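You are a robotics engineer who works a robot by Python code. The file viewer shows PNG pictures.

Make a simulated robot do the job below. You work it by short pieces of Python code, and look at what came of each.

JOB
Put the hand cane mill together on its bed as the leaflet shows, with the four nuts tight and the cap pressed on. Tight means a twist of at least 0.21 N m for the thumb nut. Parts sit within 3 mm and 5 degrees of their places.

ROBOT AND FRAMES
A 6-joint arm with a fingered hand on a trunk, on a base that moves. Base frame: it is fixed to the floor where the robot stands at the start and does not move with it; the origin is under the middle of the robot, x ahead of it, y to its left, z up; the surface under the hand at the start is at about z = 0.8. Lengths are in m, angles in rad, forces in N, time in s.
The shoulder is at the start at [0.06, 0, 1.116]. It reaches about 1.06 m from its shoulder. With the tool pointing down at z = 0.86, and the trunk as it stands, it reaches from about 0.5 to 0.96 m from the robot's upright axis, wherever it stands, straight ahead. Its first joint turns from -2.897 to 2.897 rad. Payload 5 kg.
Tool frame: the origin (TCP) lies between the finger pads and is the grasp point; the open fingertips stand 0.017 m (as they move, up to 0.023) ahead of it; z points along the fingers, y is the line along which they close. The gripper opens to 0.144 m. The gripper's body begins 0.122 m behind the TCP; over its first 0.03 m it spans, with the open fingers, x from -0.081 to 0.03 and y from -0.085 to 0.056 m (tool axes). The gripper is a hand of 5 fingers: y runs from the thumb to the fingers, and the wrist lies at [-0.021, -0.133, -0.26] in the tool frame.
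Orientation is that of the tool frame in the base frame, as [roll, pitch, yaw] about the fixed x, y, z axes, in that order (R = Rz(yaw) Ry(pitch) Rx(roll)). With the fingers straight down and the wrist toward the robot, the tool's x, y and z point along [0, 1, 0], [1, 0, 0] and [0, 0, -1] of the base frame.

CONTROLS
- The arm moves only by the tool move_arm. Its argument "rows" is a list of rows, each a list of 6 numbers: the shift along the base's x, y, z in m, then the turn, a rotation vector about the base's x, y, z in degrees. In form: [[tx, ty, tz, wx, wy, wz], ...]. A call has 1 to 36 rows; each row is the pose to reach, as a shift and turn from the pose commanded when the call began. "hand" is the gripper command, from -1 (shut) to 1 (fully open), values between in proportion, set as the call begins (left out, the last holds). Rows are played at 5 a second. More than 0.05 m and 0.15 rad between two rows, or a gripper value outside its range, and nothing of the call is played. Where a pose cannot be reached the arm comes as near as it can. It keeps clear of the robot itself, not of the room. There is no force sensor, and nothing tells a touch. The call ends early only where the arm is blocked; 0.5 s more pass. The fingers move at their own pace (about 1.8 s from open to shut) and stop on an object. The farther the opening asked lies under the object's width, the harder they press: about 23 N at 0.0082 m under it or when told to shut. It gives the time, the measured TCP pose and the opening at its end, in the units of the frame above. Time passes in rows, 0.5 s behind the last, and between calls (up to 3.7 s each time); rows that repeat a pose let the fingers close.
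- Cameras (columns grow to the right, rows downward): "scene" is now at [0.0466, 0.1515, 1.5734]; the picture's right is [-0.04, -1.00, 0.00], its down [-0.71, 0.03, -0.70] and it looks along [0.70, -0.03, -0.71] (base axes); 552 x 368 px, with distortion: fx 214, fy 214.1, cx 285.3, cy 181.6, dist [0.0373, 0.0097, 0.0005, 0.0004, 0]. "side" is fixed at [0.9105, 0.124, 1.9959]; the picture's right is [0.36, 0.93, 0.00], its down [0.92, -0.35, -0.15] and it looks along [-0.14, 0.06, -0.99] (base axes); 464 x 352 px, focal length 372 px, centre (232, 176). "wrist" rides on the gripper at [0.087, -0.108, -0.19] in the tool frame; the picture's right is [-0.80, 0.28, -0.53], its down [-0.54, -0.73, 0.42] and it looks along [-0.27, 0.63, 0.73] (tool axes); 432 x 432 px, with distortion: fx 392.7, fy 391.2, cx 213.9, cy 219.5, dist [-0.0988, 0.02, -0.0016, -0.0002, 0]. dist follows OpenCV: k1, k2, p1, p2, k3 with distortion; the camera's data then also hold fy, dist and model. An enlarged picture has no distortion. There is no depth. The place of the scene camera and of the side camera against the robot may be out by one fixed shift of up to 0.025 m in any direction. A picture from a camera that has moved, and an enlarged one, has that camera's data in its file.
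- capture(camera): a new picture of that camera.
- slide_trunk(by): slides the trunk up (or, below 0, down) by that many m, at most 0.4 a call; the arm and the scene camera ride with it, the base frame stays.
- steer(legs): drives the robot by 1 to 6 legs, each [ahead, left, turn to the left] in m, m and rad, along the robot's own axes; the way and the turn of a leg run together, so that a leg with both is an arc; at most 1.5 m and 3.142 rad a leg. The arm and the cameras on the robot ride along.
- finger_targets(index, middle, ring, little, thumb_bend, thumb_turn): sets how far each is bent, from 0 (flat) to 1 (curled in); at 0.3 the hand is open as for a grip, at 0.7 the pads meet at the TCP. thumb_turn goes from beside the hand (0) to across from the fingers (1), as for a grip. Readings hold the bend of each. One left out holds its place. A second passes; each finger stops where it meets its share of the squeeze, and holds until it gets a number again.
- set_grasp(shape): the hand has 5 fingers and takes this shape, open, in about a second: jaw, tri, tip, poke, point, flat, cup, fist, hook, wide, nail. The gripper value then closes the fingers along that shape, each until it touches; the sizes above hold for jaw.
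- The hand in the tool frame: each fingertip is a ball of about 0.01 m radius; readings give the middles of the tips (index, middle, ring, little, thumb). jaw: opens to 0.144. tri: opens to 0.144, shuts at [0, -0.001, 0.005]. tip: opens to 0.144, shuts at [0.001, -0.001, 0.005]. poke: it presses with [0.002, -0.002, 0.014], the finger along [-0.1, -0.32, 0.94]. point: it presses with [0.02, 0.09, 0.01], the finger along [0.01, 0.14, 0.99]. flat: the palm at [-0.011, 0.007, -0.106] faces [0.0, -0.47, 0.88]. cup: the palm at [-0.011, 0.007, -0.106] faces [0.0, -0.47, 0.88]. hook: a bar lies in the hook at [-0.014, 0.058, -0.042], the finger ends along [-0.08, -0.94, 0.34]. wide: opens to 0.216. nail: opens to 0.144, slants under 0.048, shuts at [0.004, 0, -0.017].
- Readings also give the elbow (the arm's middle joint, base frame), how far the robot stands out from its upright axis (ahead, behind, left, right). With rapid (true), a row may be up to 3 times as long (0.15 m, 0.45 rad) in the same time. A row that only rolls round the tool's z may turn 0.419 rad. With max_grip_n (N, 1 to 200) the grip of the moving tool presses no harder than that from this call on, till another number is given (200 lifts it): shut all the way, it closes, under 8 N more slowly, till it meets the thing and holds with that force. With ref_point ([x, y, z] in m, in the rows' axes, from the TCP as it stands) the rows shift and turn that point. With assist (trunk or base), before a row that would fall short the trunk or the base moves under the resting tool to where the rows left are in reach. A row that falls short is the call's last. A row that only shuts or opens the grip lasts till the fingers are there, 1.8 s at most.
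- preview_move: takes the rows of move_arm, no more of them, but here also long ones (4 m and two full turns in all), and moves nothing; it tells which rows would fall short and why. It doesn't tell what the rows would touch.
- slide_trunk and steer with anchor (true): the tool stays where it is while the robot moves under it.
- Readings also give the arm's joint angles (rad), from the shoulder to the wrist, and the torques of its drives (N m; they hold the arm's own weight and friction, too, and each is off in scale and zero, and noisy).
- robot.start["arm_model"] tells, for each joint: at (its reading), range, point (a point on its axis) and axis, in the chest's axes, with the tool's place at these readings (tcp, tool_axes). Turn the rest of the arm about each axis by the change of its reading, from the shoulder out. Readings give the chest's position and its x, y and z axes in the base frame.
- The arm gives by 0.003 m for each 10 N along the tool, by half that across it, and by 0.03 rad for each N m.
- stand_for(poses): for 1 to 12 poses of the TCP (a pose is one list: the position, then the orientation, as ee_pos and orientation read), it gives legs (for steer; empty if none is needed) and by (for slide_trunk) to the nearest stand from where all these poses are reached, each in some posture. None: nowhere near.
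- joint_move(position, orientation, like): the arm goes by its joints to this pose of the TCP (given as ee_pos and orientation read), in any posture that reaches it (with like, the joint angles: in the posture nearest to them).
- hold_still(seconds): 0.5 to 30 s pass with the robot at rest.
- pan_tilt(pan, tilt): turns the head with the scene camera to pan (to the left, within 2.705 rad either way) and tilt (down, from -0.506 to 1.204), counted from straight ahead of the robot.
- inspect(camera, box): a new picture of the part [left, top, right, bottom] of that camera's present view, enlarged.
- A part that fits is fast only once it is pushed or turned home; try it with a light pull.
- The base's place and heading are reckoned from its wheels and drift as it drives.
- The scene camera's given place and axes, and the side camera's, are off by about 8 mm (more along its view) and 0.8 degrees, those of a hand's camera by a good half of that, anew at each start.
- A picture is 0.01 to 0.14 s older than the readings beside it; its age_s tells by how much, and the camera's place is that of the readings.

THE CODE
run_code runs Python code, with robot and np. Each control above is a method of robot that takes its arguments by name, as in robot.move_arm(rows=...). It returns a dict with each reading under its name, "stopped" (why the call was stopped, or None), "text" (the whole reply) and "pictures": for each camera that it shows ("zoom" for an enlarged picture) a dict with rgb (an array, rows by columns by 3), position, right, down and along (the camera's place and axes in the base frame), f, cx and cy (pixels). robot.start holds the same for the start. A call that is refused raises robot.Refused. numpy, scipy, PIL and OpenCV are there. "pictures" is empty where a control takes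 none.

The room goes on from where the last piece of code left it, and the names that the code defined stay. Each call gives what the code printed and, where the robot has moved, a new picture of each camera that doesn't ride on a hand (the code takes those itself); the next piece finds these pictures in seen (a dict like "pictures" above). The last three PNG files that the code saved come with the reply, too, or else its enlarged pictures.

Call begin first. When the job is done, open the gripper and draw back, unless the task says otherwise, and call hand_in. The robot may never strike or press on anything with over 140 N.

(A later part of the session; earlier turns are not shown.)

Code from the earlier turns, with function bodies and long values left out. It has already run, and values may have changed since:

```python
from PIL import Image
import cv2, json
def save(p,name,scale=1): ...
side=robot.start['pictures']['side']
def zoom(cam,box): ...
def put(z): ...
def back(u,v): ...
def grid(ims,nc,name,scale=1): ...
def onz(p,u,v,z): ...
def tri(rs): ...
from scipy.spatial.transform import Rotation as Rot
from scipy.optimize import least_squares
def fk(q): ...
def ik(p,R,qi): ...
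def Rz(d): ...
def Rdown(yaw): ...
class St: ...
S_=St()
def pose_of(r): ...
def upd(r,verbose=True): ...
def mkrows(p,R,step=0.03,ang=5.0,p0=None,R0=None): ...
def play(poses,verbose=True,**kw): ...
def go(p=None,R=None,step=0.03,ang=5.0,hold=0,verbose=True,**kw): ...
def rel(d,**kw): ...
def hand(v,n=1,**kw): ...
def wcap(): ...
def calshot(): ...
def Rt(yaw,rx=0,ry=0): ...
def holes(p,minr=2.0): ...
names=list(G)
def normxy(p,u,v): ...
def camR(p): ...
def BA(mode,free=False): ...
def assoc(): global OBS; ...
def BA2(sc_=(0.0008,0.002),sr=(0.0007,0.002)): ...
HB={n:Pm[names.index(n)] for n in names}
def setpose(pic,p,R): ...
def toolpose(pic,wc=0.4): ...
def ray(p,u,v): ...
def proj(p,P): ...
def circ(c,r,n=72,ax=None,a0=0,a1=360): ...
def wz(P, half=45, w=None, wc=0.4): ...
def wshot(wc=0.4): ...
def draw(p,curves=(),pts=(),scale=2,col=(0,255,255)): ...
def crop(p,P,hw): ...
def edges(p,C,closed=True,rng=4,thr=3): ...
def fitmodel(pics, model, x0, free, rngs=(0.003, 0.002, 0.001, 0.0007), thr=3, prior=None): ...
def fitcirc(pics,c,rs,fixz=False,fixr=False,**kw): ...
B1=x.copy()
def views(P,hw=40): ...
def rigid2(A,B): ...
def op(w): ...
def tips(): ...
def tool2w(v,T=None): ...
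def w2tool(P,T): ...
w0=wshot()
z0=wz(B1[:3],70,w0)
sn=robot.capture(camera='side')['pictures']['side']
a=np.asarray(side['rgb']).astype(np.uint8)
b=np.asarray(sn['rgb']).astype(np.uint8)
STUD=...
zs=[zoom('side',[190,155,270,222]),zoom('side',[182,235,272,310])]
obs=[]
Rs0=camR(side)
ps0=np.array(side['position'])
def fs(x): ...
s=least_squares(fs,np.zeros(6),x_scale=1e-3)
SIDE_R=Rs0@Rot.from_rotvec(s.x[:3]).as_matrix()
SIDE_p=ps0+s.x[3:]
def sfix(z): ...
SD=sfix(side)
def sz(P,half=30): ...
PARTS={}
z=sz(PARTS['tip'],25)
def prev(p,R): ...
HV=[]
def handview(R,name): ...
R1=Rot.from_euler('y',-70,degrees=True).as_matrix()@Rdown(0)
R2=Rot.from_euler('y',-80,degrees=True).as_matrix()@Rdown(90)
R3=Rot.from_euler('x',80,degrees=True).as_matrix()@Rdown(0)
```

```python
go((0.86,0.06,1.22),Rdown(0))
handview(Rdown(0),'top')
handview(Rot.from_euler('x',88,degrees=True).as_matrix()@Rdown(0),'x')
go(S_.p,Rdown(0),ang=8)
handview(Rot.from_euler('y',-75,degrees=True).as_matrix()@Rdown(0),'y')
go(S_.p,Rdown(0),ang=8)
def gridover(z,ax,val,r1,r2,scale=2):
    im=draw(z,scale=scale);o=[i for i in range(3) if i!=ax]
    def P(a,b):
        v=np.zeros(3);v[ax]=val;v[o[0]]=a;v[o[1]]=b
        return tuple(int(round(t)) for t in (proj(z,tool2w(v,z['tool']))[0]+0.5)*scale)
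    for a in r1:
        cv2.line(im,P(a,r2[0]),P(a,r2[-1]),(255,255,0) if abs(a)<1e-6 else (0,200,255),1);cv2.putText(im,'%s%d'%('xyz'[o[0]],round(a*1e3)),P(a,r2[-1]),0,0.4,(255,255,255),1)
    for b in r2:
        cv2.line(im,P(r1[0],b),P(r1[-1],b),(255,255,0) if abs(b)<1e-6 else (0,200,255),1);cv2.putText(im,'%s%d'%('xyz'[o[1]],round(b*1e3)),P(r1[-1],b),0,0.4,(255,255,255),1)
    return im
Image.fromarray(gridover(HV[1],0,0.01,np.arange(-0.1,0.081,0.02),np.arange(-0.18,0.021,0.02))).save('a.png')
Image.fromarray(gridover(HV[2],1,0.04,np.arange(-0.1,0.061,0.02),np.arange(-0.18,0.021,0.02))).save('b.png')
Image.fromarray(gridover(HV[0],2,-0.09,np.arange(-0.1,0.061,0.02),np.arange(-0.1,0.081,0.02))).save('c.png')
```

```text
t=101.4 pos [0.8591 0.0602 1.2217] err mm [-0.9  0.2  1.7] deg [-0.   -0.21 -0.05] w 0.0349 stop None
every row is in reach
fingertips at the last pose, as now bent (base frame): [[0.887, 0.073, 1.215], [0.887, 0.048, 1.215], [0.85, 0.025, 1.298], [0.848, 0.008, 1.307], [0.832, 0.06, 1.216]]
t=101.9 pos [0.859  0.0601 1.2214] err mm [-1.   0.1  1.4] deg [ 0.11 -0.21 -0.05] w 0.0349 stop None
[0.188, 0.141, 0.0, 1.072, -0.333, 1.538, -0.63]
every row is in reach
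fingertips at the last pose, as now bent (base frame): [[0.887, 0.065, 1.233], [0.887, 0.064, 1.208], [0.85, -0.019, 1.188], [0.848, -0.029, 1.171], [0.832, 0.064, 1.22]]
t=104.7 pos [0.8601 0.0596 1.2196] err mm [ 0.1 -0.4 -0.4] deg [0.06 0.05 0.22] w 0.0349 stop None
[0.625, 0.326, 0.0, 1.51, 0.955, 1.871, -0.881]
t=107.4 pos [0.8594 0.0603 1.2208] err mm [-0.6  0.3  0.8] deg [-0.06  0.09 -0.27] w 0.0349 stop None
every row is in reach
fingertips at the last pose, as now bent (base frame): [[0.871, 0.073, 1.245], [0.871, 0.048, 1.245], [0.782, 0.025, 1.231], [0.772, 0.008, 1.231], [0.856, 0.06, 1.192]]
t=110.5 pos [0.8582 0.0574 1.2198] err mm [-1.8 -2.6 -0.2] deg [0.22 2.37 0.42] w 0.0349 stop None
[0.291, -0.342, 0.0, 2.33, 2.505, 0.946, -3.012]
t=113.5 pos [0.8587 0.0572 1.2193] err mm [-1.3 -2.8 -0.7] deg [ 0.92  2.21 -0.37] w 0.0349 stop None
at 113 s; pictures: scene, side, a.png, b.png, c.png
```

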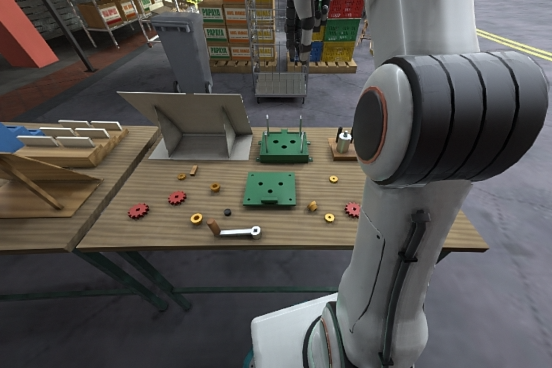

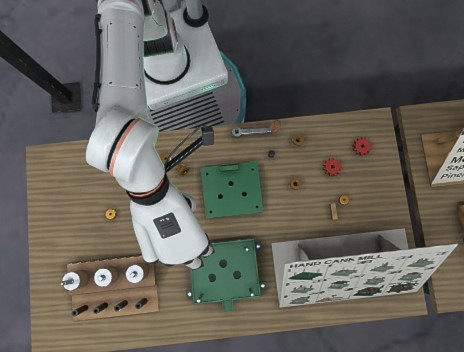

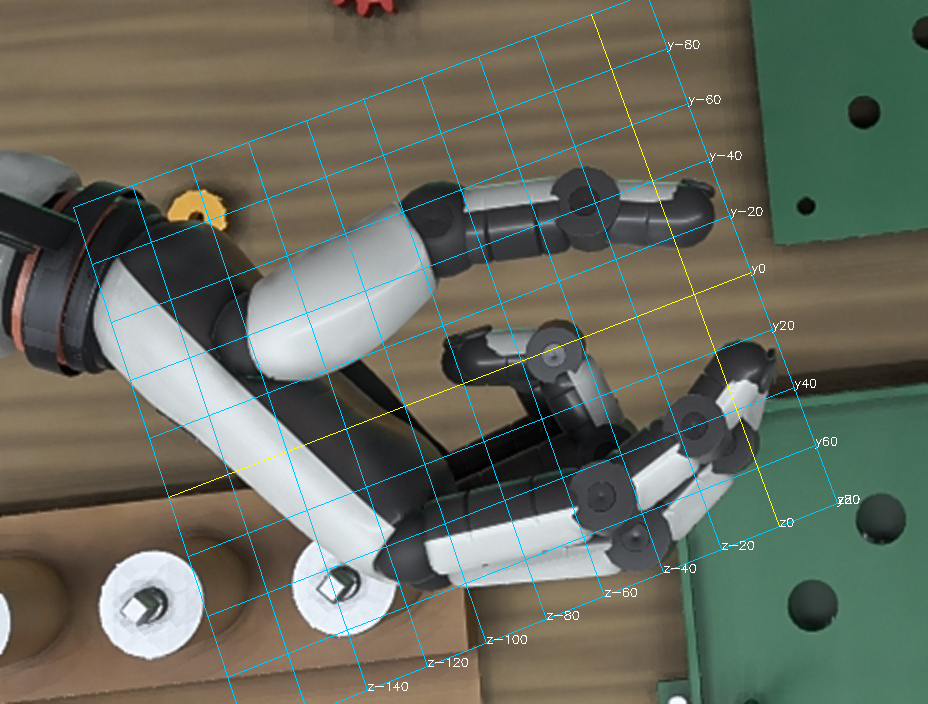

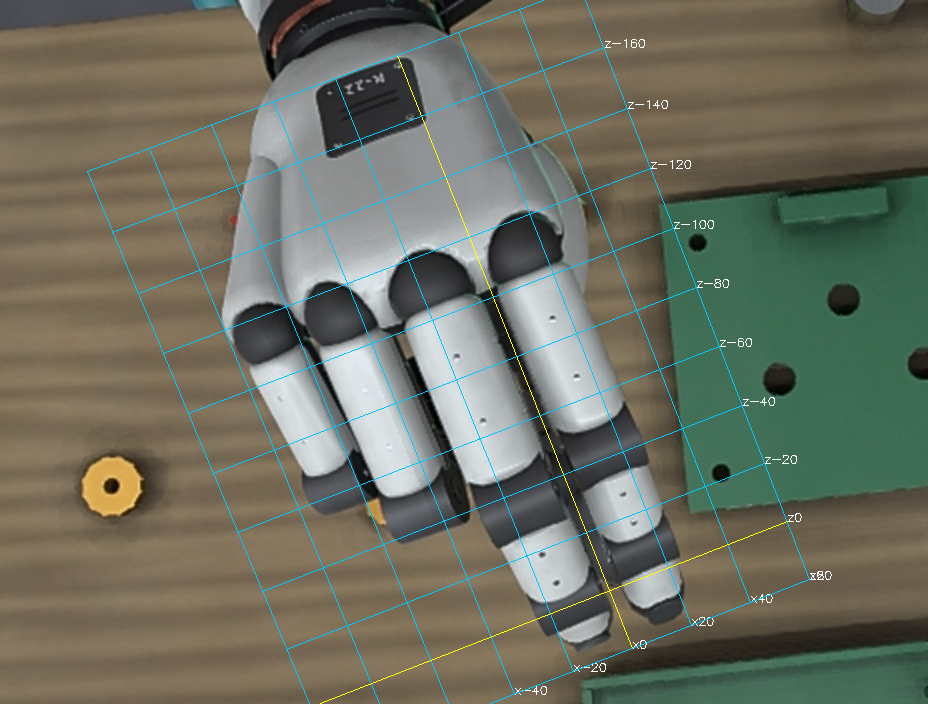

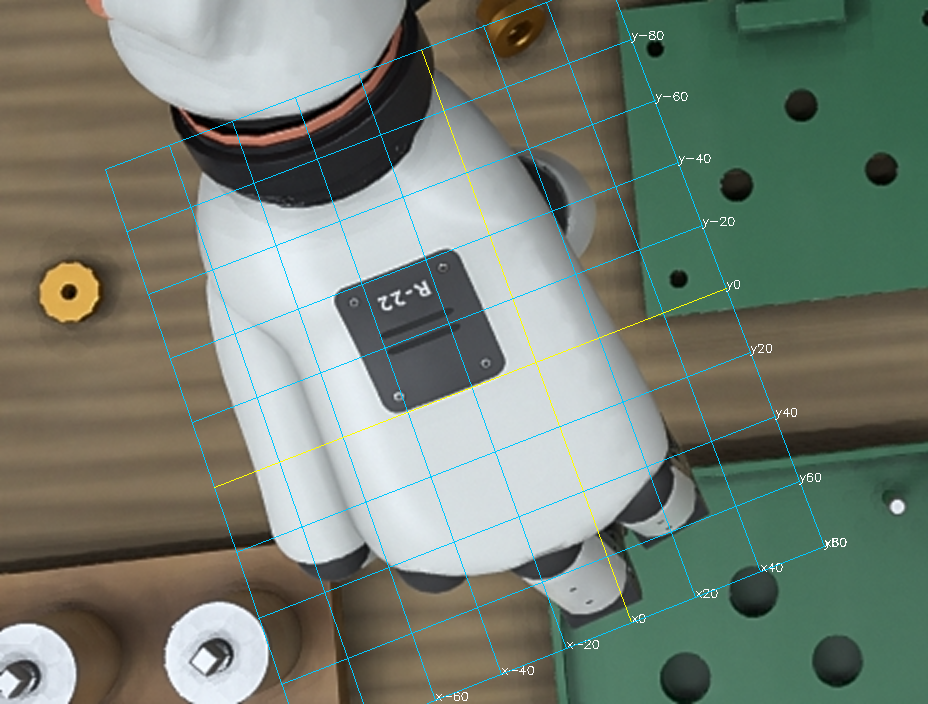

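```python
def resync(n=4,amp=0.004):
    es=[];ws=[]
    base=S_.p.copy()
    for k in range(n):
        go(base+[0,0,amp*((k+1)%2)],hold=1,verbose=False)
        p,R=pose_of(S_.r);es.append(p-S_.p);ws.append(Rot.from_matrix(R@S_.R.T).as_rotvec())
    e=np.mean(es,0);w=np.mean(ws,0);S_.p=S_.p+e;S_.R=Rot.from_rotvec(w).as_matrix()@S_.R
    print('resync',e*1e3,np.degrees(w))
go((0.84,0.1,1.08),verbose=False);resync(6);go(R=Rdown(0))
def handcaps(wd=0.034,shape='tri'):
    d=(wd-0.034)/2
    C=[]
    def chain(pts,rs):
        for a,b,r in zip(pts[:-1],pts[1:],rs): C.append((np.array(a),np.array(b),r))
    xi=0.0125 if shape=='tri' else 0.001
    chain([(0.015,0.044,-0.111),((0.015+xi)/2,0.046+0.8*d,-0.045),(xi,0.036+d,-0.013),(xi,0.027+d,0.005)],[0.014,0.013,0.011])
    if shape=='tri': chain([(-0.017,0.044,-0.111),(-0.015,0.063+0.8*d,-0.04),(-0.013,0.046+d,-0.004),(-0.0125,0.027+d,0.005)],[0.014,0.013,0.011])
    else: chain([(-0.017,0.044,-0.111),(-0.015,0.036,-0.033),(-0.013,0.002,-0.036),(-0.012,-0.006,-0.067)],[0.014,0.013,0.011])
    chain([(-0.046,0.043,-0.113),(-0.042,0.032,-0.043),(-0.038,0,-0.049),(-0.035,-0.01,-0.08)],[0.013,0.013,0.011])
    chain([(-0.069,0.037,-0.115),(-0.064,0.025,-0.058),(-0.057,-0.003,-0.06),(-0.051,-0.012,-0.087)],[0.012,0.012,0.01])
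    chain([(0.012,-0.035,-0.128),(0.008,-0.048-0.3*d,-0.09),(0.005,-0.054-0.4*d,-0.075),(0.002,-0.043-0.8*d,-0.026),(0,-0.028-d,0.004)],[0.022,0.016,0.013,0.011])
    for x in (-0.065,-0.04,-0.015,0.012): chain([(x,0.035,-0.118),(x*0.7-0.005,-0.06,-0.165),(-0.021,-0.133,-0.26)],[0.018,0.04])
    chain([(0.087,-0.108,-0.195),(0.0,-0.11,-0.23)],[0.028])
    P=[];Rr=[]
    for a,b,r in C:
        n=int(np.linalg.norm(b-a)/0.004)+2;P+=list(np.linspace(a,b,n));Rr+=[r]*n
    return np.array(P),np.array(Rr)
def clear(p,R,obs,wd=0.034,shape='tri'):
    P,r=handcaps(wd,shape);W=P@R.T+p;best=(9,None,None)
    for nm,(x,y,zt,ro) in obs.items():
        dr=np.hypot(W[:,0]-x,W[:,1]-y)-ro;dz=W[:,2]-zt
        d=np.where(dz>0,np.hypot(np.maximum(dr,0),dz),dr)-r;k=d.argmin()
        if d[k]<best[0]: best=(d[k],nm,P[k])
    return best
OB={k:(v[0],v[1],v[2],0.004) for k,v in STUD.items()}
for h in ('bN','bL','bR'):
    print(h,[(y,round(clear(np.r_[HB[h][:2],0.855],Rdown(y),OB,0.046)[0]*1e3),clear(np.r_[HB[h][:2],0.855],Rdown(y),OB,0.046)[1]) for y in range(-95,96,10)])
```

```text
resync [-0.85   -0.9     0.9333] [ 0.9017  2.2094 -0.2002]
t=119.1 pos [0.8388 0.099  1.0806] err mm [-0.3 -0.1 -0.3] deg [-0.23 -0.09  0.24] w 0.0349 stop None
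bN [(-95, 9, 'NR'), (-85, 5, 'NR'), (-75, -4, 'NR'), (-65, -7, 'NR'), (-55, 1, 'NR'), (-45, 6, 'NR'), (-35, 9, 'NR'), (-25, 14, 'NR'), (-15, 19, 'NR'), (-5, 25, 'FR'), (5, 20, 'FR'), (15, 21, 'FR'), (25, 21, 'NR'), (35, 12, 'NR'), (45, 6, 'NR'), (55, 5, 'NR'), (65, 7, 'NR'), (75, 11, 'NR'), (85, 11, 'NL'), (95, 11, 'NL')]
bL [(-95, 21, 'FL'), (-85, 29, 'FL'), (-75, 32, 'FR'), (-65, 25, 'NL'), (-55, 16, 'NL'), (-45, 9, 'NL'), (-35, 6, 'NL'), (-25, 7, 'NL'), (-15, 2, 'FL'), (-5, -6, 'FL'), (5, -13, 'FL'), (15, -10, 'FL'), (25, -6, 'FL'), (35, -16, 'FL'), (45, -13, 'FL'), (55, -4, 'FL'), (65, -10, 'FL'), (75, -15, 'FL'), (85, -8, 'FL'), (95, -8, 'FL')]
bR [(-95, 1, 'NR'), (-85, -2, 'FR'), (-75, -10, 'FR'), (-65, -13, 'FR'), (-55, -5, 'FR'), (-45, -11, 'FR'), (-35, -17, 'FR'), (-25, -8, 'FR'), (-15, -5, 'FR'), (-5, -15, 'FR'), (5, -11, 'FR'), (15, -5, 'FR'), (25, -11, 'FR'), (35, -14, 'FR'), (45, -12, 'FR'), (55, -8, 'FR'), (65, 0, 'FR'), (75, 9, 'FR'), (85, 17, 'FR'), (95, 12, 'FR')]
at 119 s; pictures: scene, side
```

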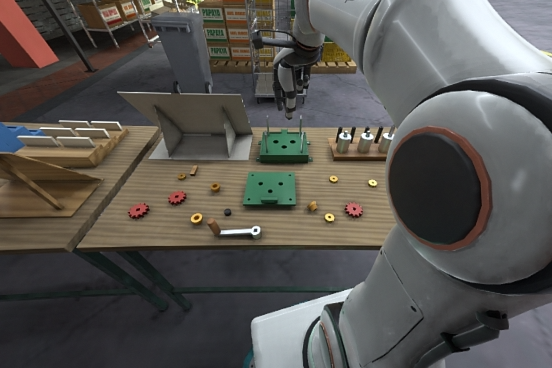

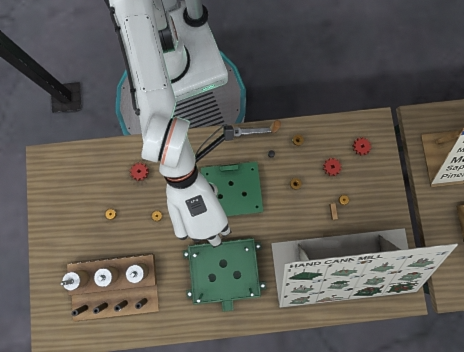

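```python
def locate(P,rs,half=55,fixr=True,show=None,rngs=(0.005,0.003,0.0015,0.0008)):
    w=wshot();z=wz(P,half,w)
    x,e,n=fitcirc([z],P,rs,fixz=True,fixr=fixr,rngs=rngs)
    im=draw(z,[circ(x[:3],r,24) for r in x[3:]],scale=1)
    if show is not None: show.append(im)
    print('locate',x,'d mm',np.round((x[:3]-P)*1e3,1),'res %.3f'%e,n)
    return x[:3],e
ims=[]
P=PARTS['B2']
go((P[0],P[1],1.0),Rdown(15),hand=op(0.056))
go((P[0],P[1],0.87),hold=1)
P,e=locate(P,[0.017,0.009],show=ims)
go(P+[0,0,0.02]-S_.R@[0,0.0015,0],step=0.015,hold=1)
P,e=locate(P,[0.017,0.009],show=ims);PARTS['B2']=P
grid(ims,2,'a.png',1.5)
```

```text
t=122.2 pos [0.8295 0.3695 0.9997] err mm [-1.3  0.5 -0.3] deg [-0.16 -0.08  0.08] w 0.0551 stop None
t=123.7 pos [0.8301 0.3686 0.8718] err mm [-0.7 -0.4  1.8] deg [-0.16 -0.08  0.08] w 0.0551 stop None
locate [0.8291 0.3691 0.8233 0.017  0.009 ] d mm [-1.7  0.2  0. ] res 0.052 139
t=124.6 pos [0.8267 0.369  0.8421] err mm [-0.9  0.3 -1.2] deg [-0.16 -0.08  0.08] w 0.0551 stop None
locate [0.8294 0.3699 0.8233 0.017  0.009 ] d mm [0.3 0.7 0. ] res 0.068 132
at 125 s; pictures: scene, side, a.png
```

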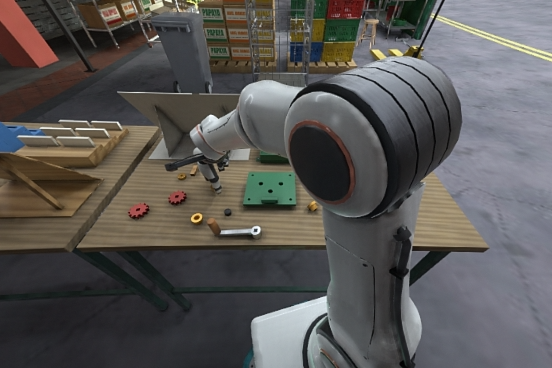

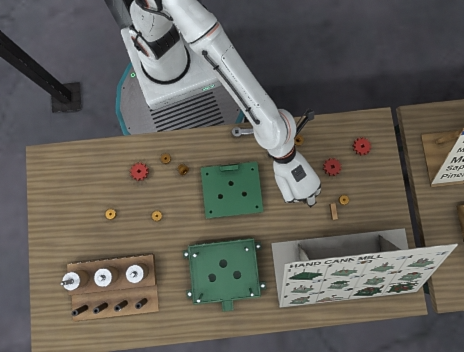

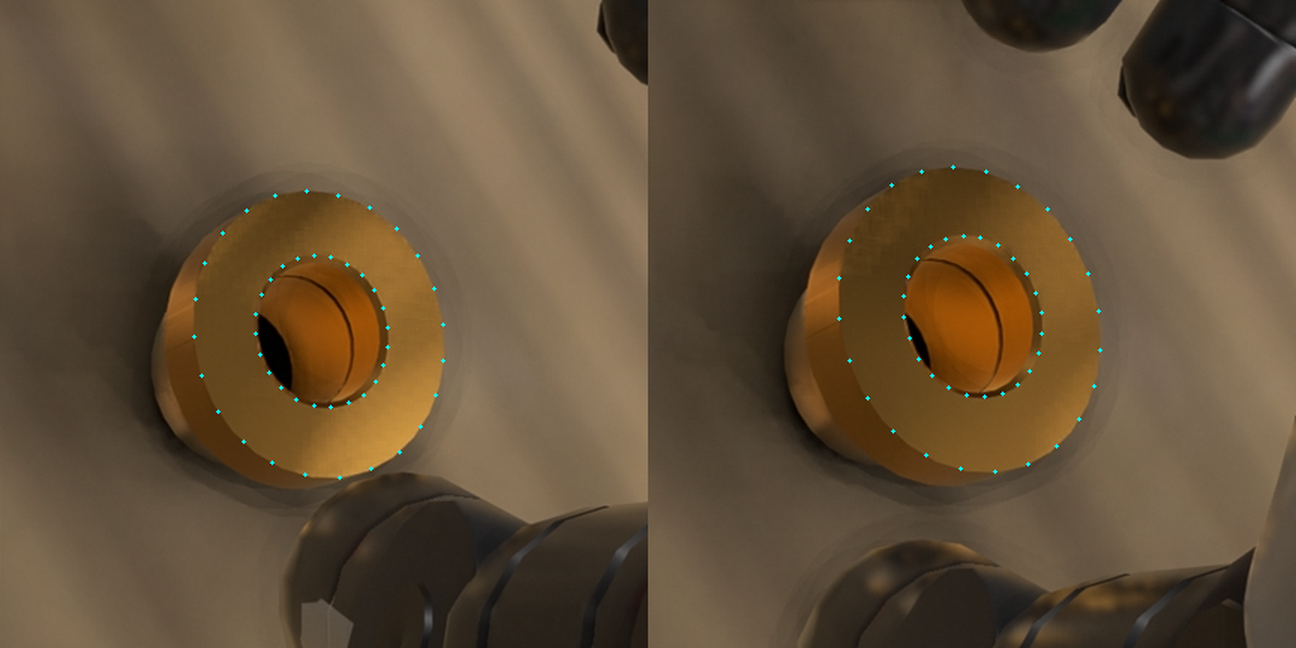

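```python
ims=[]
P=np.array([0.8293,0.3695,0.8233])
go(P+[0,0,0.0008]-S_.R@[0,0.0005,0],step=0.008,hold=1)
P2,e=locate(P,[0.017,0.009],show=ims,half=65)
assert np.linalg.norm(P2-P)<0.003 and e<0.2
hand(op(0.042),verbose=False);print(tips())
hand(-1,n=2,max_grip_n=8);print(tips())
P2,e=locate(P,[0.017,0.009],show=ims,half=65)
rel([0,0,0.03],step=0.008,hold=1);print(tips())
w=wshot();z=wz(tool2w([0,0,0.003]),65,w);ims.append(z)
grid(ims,3,'a.png',1.3)
```

```text
t=125.7 pos [0.8274 0.3691 0.8243] err mm [-1.4 -0.3  0.2] deg [-0.16 -0.08  0.08] w 0.0551 stop None
locate [0.8292 0.3693 0.8233 0.017  0.009 ] d mm [-0.1 -0.2  0. ] res 0.065 127
[[ 0.0119  0.0304  0.0056]
 [-0.0116  0.0298  0.0047]
 [ 0.0004 -0.0306  0.0043]]
t=128.7 pos [0.8278 0.3689 0.8242] err mm [-1.  -0.5  0.1] deg [-0.16 -0.08  0.08] w 0.0262 stop None
[[ 0.0135  0.0225  0.0049]
 [-0.0119  0.0212  0.0047]
 [ 0.0011 -0.025   0.0042]]
locate [0.8289 0.3701 0.8233 0.017  0.009 ] d mm [-0.4  0.6  0. ] res 0.073 120
t=130.1 pos [0.8285 0.3698 0.855 ] err mm [-0.3  0.4  0.9] deg [-0.16 -0.08  0.08] w 0.0262 stop None
[[ 0.0121  0.0216  0.0051]
 [-0.0119  0.0212  0.0047]
 [ 0.0011 -0.025   0.0042]]
at 130 s; pictures: scene, side, a.png
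```

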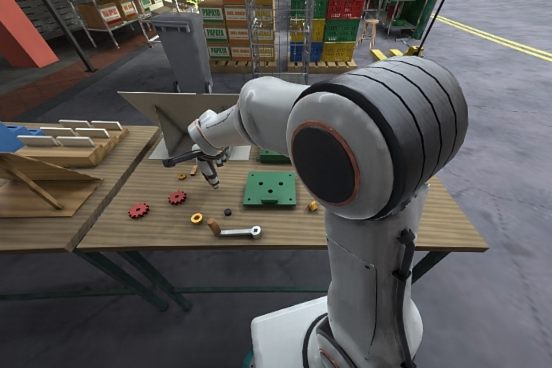

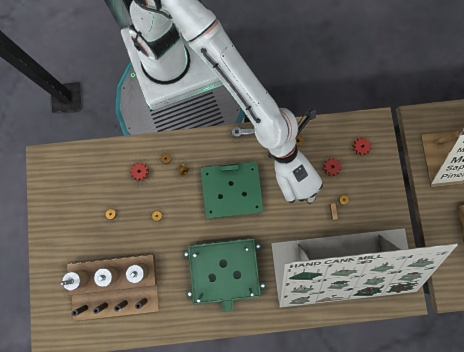

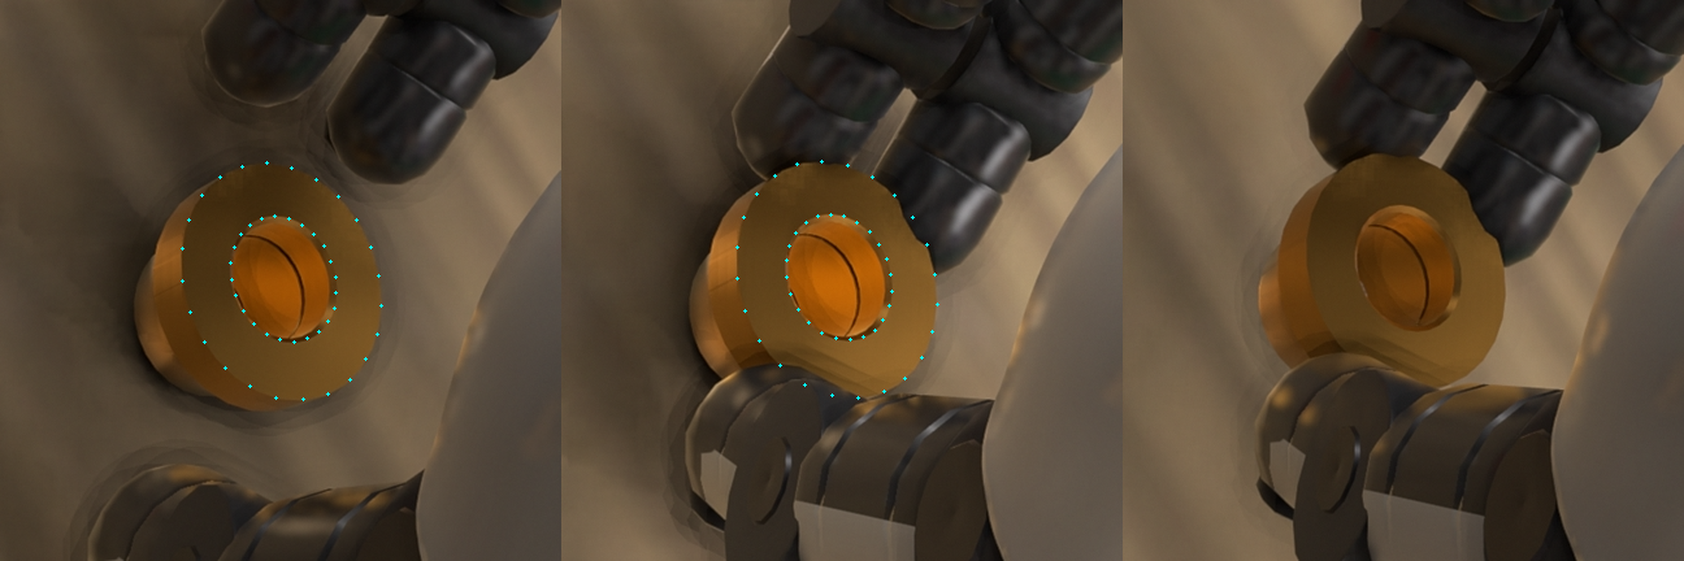

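```python
def axis_of(x): 
    a=np.array([x[3],x[4],1.0]);return a/np.linalg.norm(a)
def arc(c,r,ax,p,side,half=70,n=30):
    # arc of the circle on the camera side (+1) or far side (-1)
    v=p['position']-c;v=v-ax*(v@ax);v/=np.linalg.norm(v);u=np.cross(ax,v);th=np.radians(np.linspace(-half,half,n))
    return c+r*(side*np.outer(np.cos(th),v)+np.outer(np.sin(th),u))
def sil(c0,c1,r,p,sgn,n=20):
    ax=(c1-c0)/np.linalg.norm(c1-c0);v=p['position']-c0;v=v-ax*(v@ax);D=np.linalg.norm(v);v/=D;u=np.cross(ax,v)
    o=r*(v*r/D+sgn*u*np.sqrt(1-(r/D)**2));return np.linspace(c0+o,c1+o,n)
def bushmodel(x,p):
    a=axis_of(x);c=x[:3]
    return [(circ(c,0.017,72,a),True),(circ(c,0.009,48,a),True),(arc(c-a*x[5],0.017,a,p,1,60),False),(arc(c-a*x[6],x[7],a,p,1,45),False)]
def fitbush(z,c0,free=[0,1,2,3,4],x0=None,sz_=0.0007):
    x0=np.r_[c0,0,0,0.008,0.024,0.0115] if x0 is None else x0
    return fitmodel([z],bushmodel,x0,free,rngs=(0.002,0.0015,0.001,0.0006),prior=lambda x:np.array([(x[2]-c0[2])/sz_*0.3]))
print(fitmodel([z0:=wz(tool2w([0,0,0.001]),50)],bushmodel,np.r_[tool2w([0,0.001,0.001],z0['tool']),0,0,0.008,0.024,0.0115],[0,1,2,3,4,5,7]))
rel([0,0,0.15])
go(np.r_[HB['bN'][:2],1.0],Rdown(-5))
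go(np.r_[HB['bN'][:2],0.90],step=0.02,hold=1)
w=wshot();z=wz(tool2w([0,0,0.001]),50,w)
x,e,n=fitbush(z,tool2w([0,0.001,0.001],z['tool']),[0,1,2,3,4,5,7]);print(x,e,n,w2tool(x[:3],z['tool']))
grid([draw(w,[circ(HB[k],0.0123,24) for k in('bN','bL','bR')],list(STUD.values())),draw(z,[C[::2] for C,_ in bushmodel(x,z)])],2,'a.png')
```

```text
(array([ 0.8291,  0.3706,  0.854 ,  0.0115, -0.0065,  0.008 ,  0.024 ,  0.0113]), 0.04430161516130882, 153)
t=131.6 pos [0.8274 0.3683 1.0058] err mm [-1.4 -1.1  1.7] deg [-0.16 -0.08  0.08] w 0.0262 stop None
t=134.4 pos [0.9731 0.0698 1.    ] err mm [-0.8 -0.8  0. ] deg [0.15 0.42 0.43] w 0.0255 stop None
t=136.4 pos [0.9731 0.0704 0.9001] err mm [-0.8 -0.2  0.1] deg [-0.46  0.    0.31] w 0.0255 stop None
[ 0.9747  0.0707  0.8992  0.0187 -0.0214  0.008   0.024   0.0114] 0.03475352696512622 152 [0.0004 0.0014 0.0008]
at 136 s; pictures: scene, side, a.png
```

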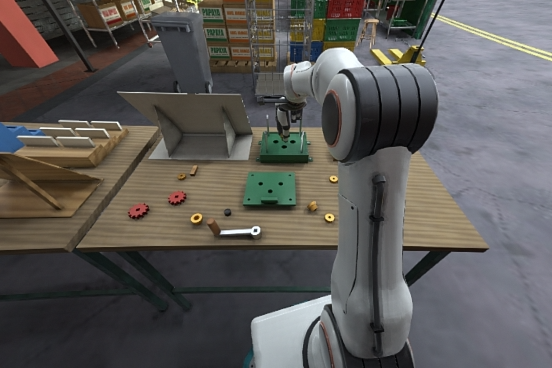

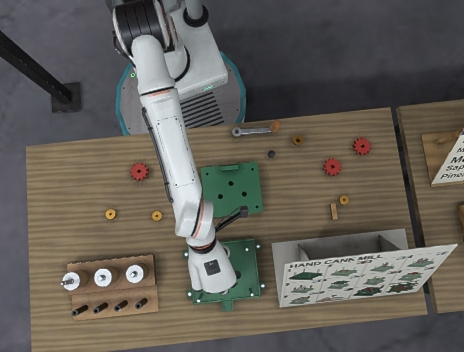

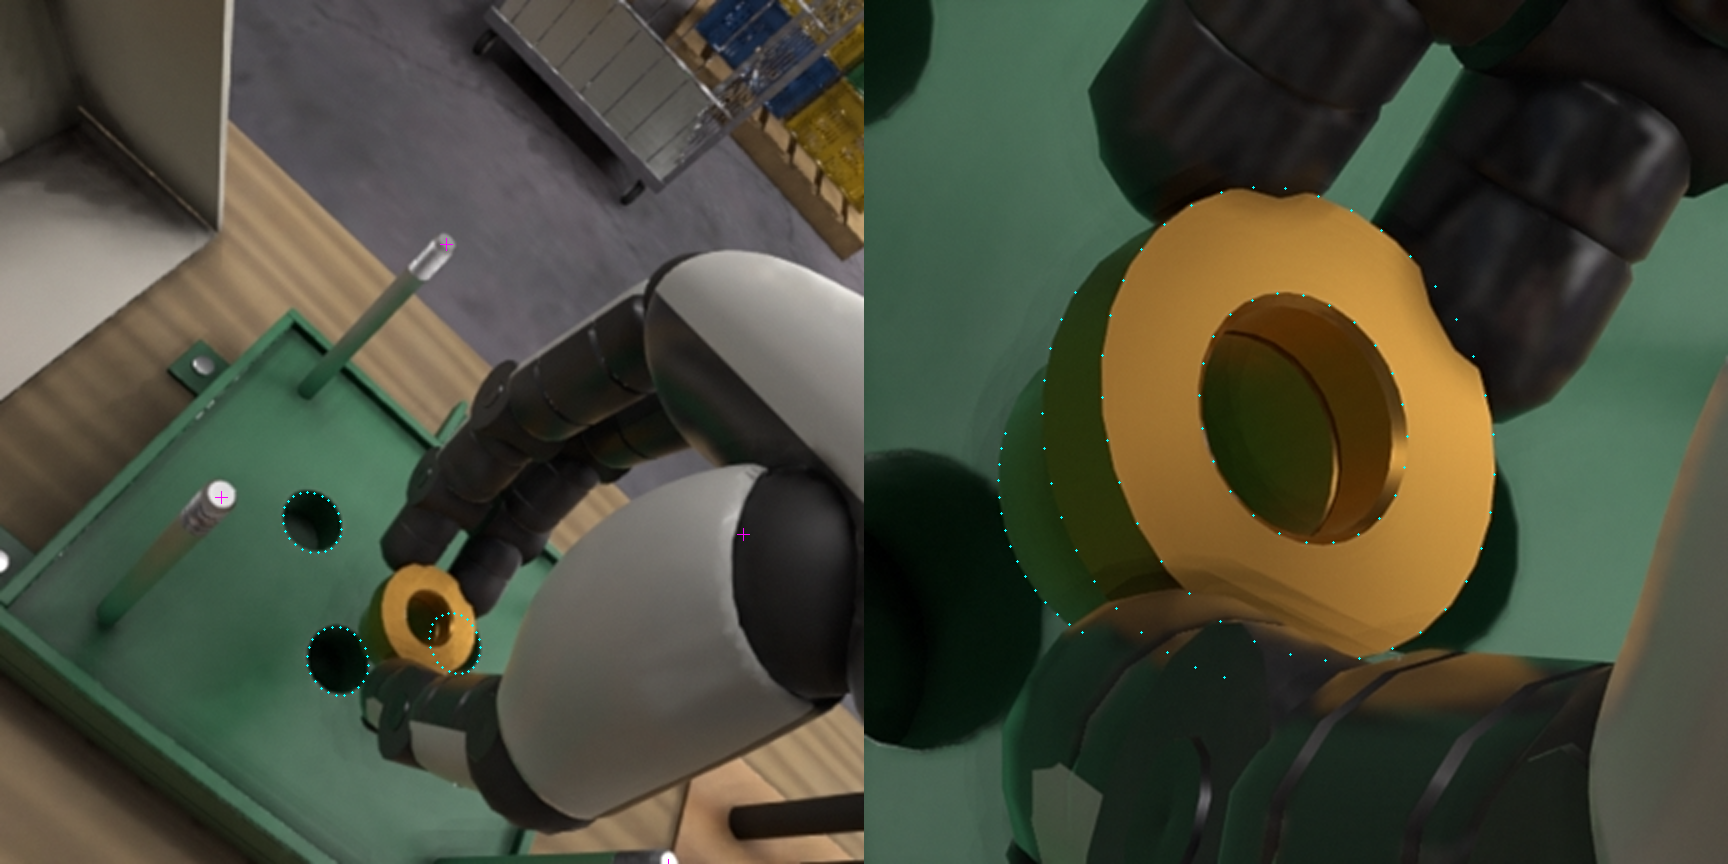

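```python
def bushcheck(h,show=None,zt=0.001):
    w=wshot();z=wz(tool2w([0,0,0.008]),55,w)
    x,e,n=fitbush(z,tool2w([0,0.001,zt],z['tool']),sz_=0.0005)
    bot=x[:3]-axis_of(x)*0.024
    # scene offset from a free hole or the stud tops
    ds=[]
    for k in FREE:
        u,v=proj(w,HB[k])[0]
        if k==h and S_.p[2]<0.89: continue
        zz=wz(HB[k],40,w);xx,ee,nn=fitcirc([zz],HB[k],[0.0123],fixz=True,fixr=True,rngs=(0.002,0.001,0.0007))
        if ee<0.1 and nn>40: ds.append(xx[:3]-HB[k])
    d=np.mean(ds,0) if ds else np.zeros(3)
    off=bot-HB[h]-d
    print('in hand',np.round(w2tool(x[:3],z['tool'])*1e3,1),'tilt',np.round(np.degrees(x[3:5]),1),'scene d',np.round(d*1e3,1),len(ds),'bottom-hole mm',np.round(off*1e3,1),'res %.3f'%e)
    if show is not None: show.append(draw(z,[C[::2] for C,_ in bushmodel(x,z)]+[circ(HB[h]+d,0.0123,24)],scale=1))
    return off,x
FREE=['bL','bN']
ims=[]
off,x=bushcheck('bN',ims)
rel([-off[0],-off[1],-off[2]+0.004],step=0.01,hold=1)
off,x=bushcheck('bN',ims)
grid(ims,2,'a.png',1.5)
```

```text
in hand [0.3 1.5 1. ] tilt [ 0.9 -1. ] scene d [0.4 0.2 0. ] 1 bottom-hole mm [ 0.1  0.2 36.2] res 0.039
t=137.8 pos [0.972  0.071  0.8671] err mm [-1.8  0.6 -0.7] deg [-0.11  0.1   0.31] w 0.0254 stop None
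in hand [0.3 1.5 1. ] tilt [ 1.  -1.3] scene d [0. 0. 0.] 0 bottom-hole mm [-0.1  0.9  3.6] res 0.037
at 138 s; pictures: scene, side, a.png
```

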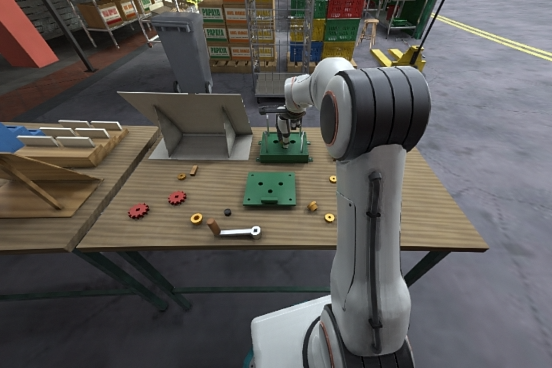

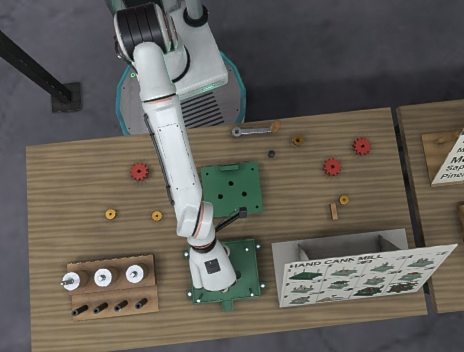

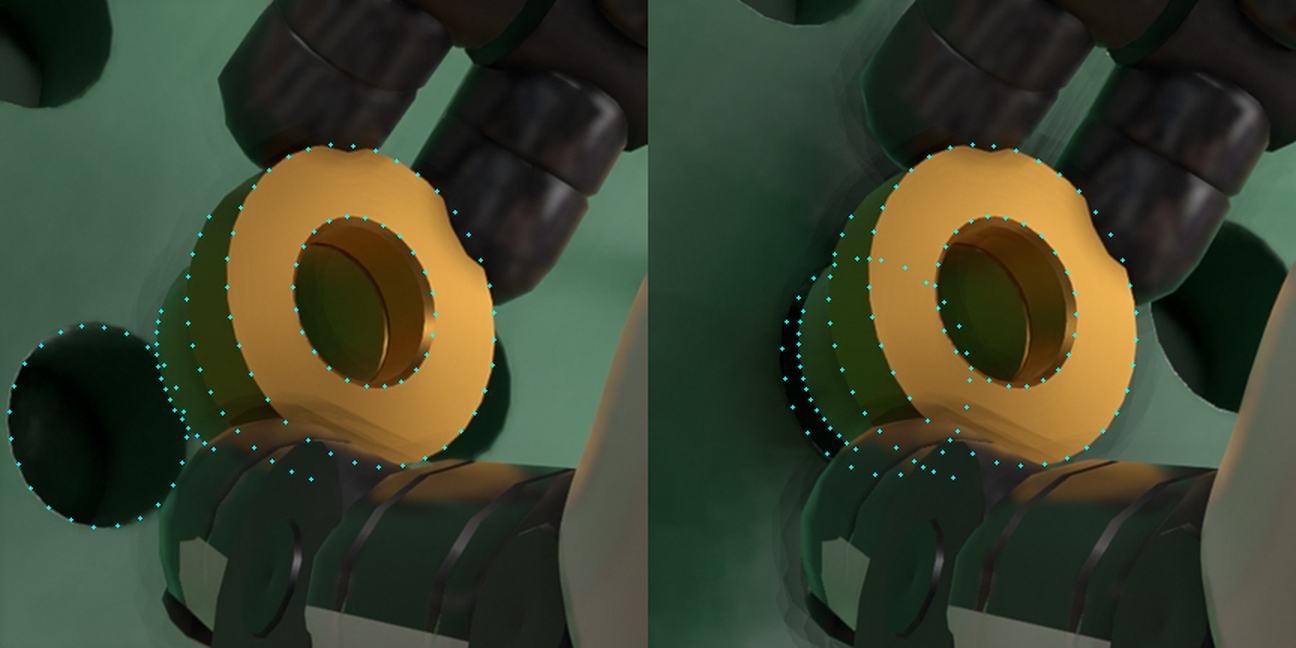

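```python
ims=[]
rel([0,-0.0006,-0.002],step=0.003,hold=1)
rel([0,0,-0.005],step=0.002,hold=1)
off,x=bushcheck('bN',ims)
if abs(x[3:5]).max()<0.06:
    rel([0,0,-0.005],step=0.002,hold=1)
    off,x=bushcheck('bN',ims)
grid(ims,2,'a.png',1.5)
```

```text
t=138.5 pos [0.9728 0.0681 0.8651] err mm [-1.  -1.7 -0.7] deg [-0.11  0.1   0.31] w 0.0252 stop None
t=139.4 pos [0.9741 0.0686 0.8595] err mm [ 0.3 -1.2 -1.3] deg [-0.11  0.1   0.31] w 0.0252 stop None
in hand [0.9 1.8 1.6] tilt [ 1.1 -0.3] scene d [0. 0. 0.] 0 bottom-hole mm [ 1.1 -0.5 -4. ] res 0.060
t=140.3 pos [0.9726 0.0682 0.8568] err mm [-1.2 -1.6  1. ] deg [-0.06 -0.03  0.14] w 0.0252 stop None
in hand [-2.8  6.4  9.8] tilt [-1.3  2.2] scene d [0. 0. 0.] 0 bottom-hole mm [  6.1  -5.4 -15.8] res 0.121
at 140 s; pictures: scene, side, a.png
```

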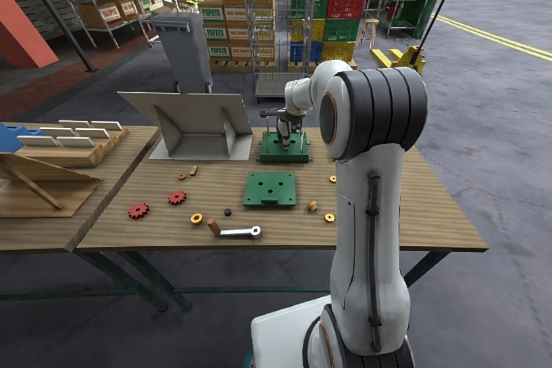

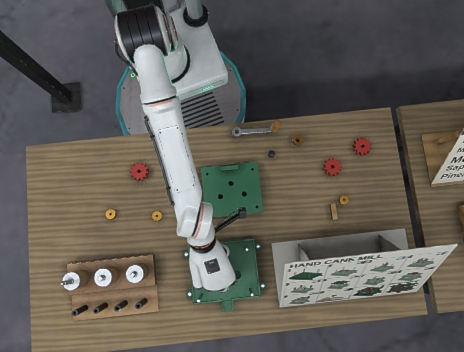

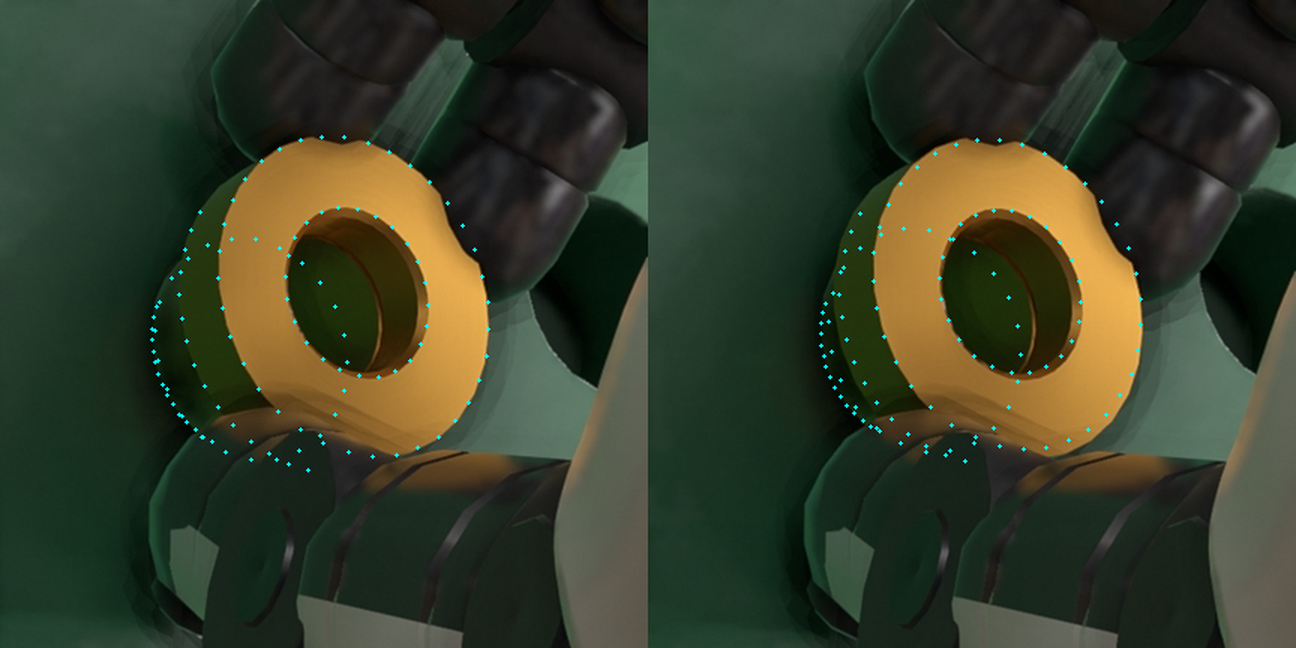

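```python
ims=[]
hand(op(0.042),n=2)
w=wshot();ims.append(wz(HB['bN']+[0,0,0.008],55,w))
rel([0,0,0.05],step=0.012,hold=1)
w=wshot();z=wz(HB['bN']+[0,0,0.008],45,w)
x,e,n=fitcirc([z],HB['bN']+[0,0,0.008],[0.017,0.009],fixr=True,fixz=True,rngs=(0.004,0.002,0.001));print(x-np.r_[HB['bN'],0,0],e)
ims.append(draw(z,[circ(x[:3],0.017,24),circ(x[:3]-[0,0,0.008],0.017,24)],scale=1))
rel([0,0,0.10])
ims.append(zoom('scene',[270,135,300,160]))
grid(ims,3,'a.png',1.1)
```

```text
t=142.0 pos [0.9747 0.0684 0.8563] err mm [ 0.9 -1.4  0.5] deg [ 0.05 -0.04  0.37] w 0.0441 stop None
t=143.8 pos [0.9717 0.069  0.9051] err mm [-2.1 -0.8 -0.7] deg [-0.06 -0.03  0.37] w 0.0431 stop None
[0.0005 0.     0.008  0.017  0.009 ] 0.04980680812184912
t=145.1 pos [0.972  0.0682 1.0054] err mm [-1.8 -1.6 -0.4] deg [-0.06 -0.03  0.37] w 0.0431 stop None
at 145 s; pictures: scene, side, a.png
```

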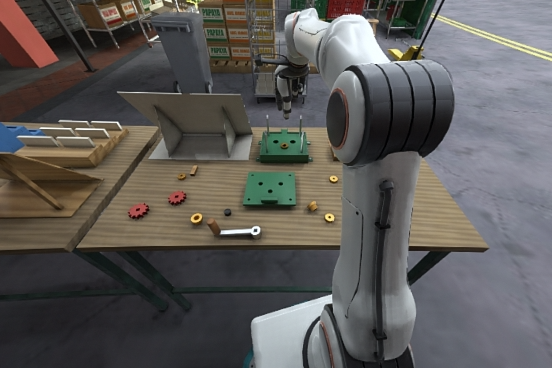

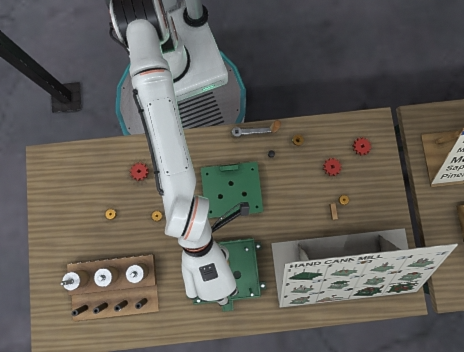

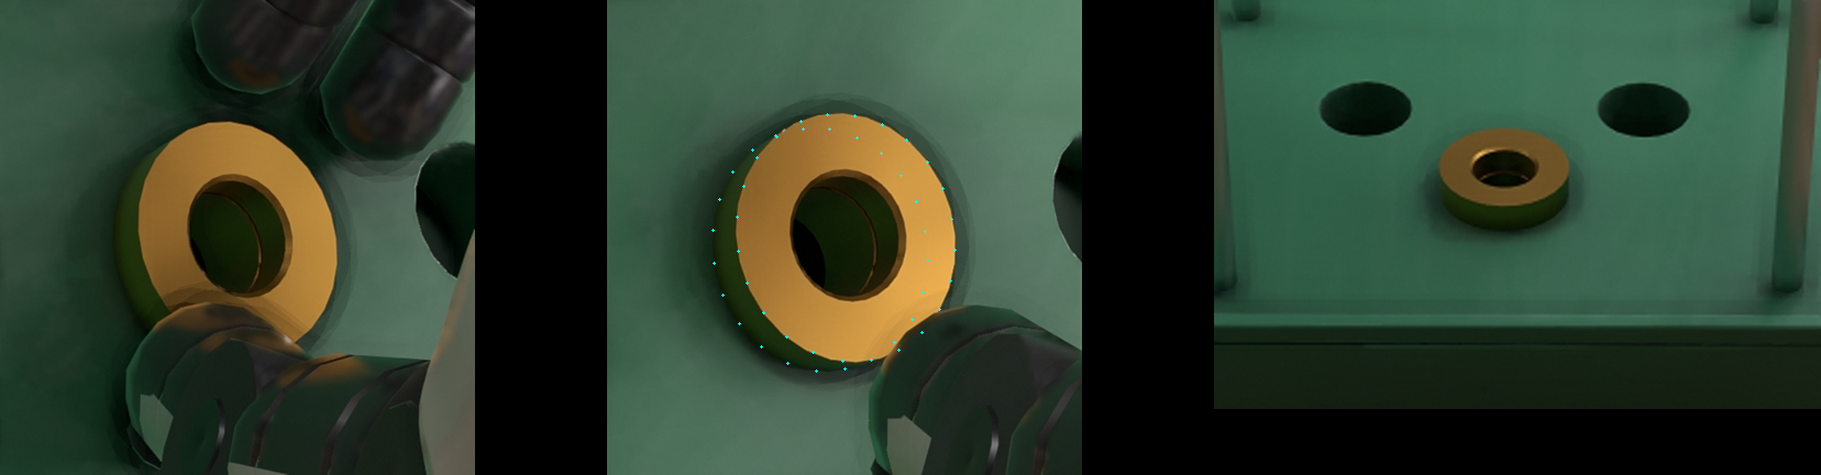

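```python
S_.p=S_.p+np.array([-0.0011,-0.0006,0])
SV=[]
def survey(p,R,targets,half=50):
    go(p,R,hold=1);w=wshot();d={'w':w}
    for n,P in targets.items():
        u,v=proj(w,P)[0]
        if 10<u<422 and 10<v<422: d[n]=wz(P,half,w)
    SV.append(d);return d
T_=dict(hub=onz(SD,236,132,0.825),handle=onz(SD,277,126,0.87),cap=PARTS['cap'],B3=PARTS['B3'],G2=PARTS['G2'],G3=PARTS['G3'],N4=PARTS['N4'])
print(T_)
go((0.80,0.15,1.0),Rdown(0),hand=0.6)
survey((0.66,0.30,0.97),Rdown(20),T_)
survey((0.64,0.27,0.97),Rdown(65),T_)
survey((0.70,0.40,0.97),Rdown(30),T_)
grid([d['w'] for d in SV],3,'a.png',1.4)
grid([d[k] for d in SV for k in ('hub','handle','cap') if k in d],4,'b.png',1)
```

```text
{'hub': array([0.6083, 0.2558, 0.825 ]), 'handle': array([0.6479, 0.3755, 0.87  ]), 'cap': array([0.7137, 0.3347, 0.815 ]), 'B3': array([0.7049, 0.4302, 0.8233]), 'G2': array([0.8232, 0.5015, 0.812 ]), 'G3': array([0.7947, 0.617 , 0.812 ]), 'N4': array([0.9318, 0.4936, 0.8114])}
t=147.0 pos [0.7996 0.1496 1.0013] err mm [-0.4 -0.4  1.3] deg [-0.17 -0.44  0.3 ] w 0.1152 stop None
t=149.7 pos [0.6612 0.2991 0.9714] err mm [ 1.2 -0.9  1.4] deg [ 0.07 -0.01  0.24] w 0.1152 stop None
t=152.1 pos [0.6402 0.2692 0.9698] err mm [ 0.2 -0.8 -0.2] deg [ 0.1  -0.55 -0.07] w 0.1152 stop None
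t=154.1 pos [0.7029 0.4009 0.9686] err mm [ 2.9  0.9 -1.4] deg [-0.29 -0.06  0.09] w 0.1152 stop None
at 154 s; pictures: scene, side, a.png, b.png
```

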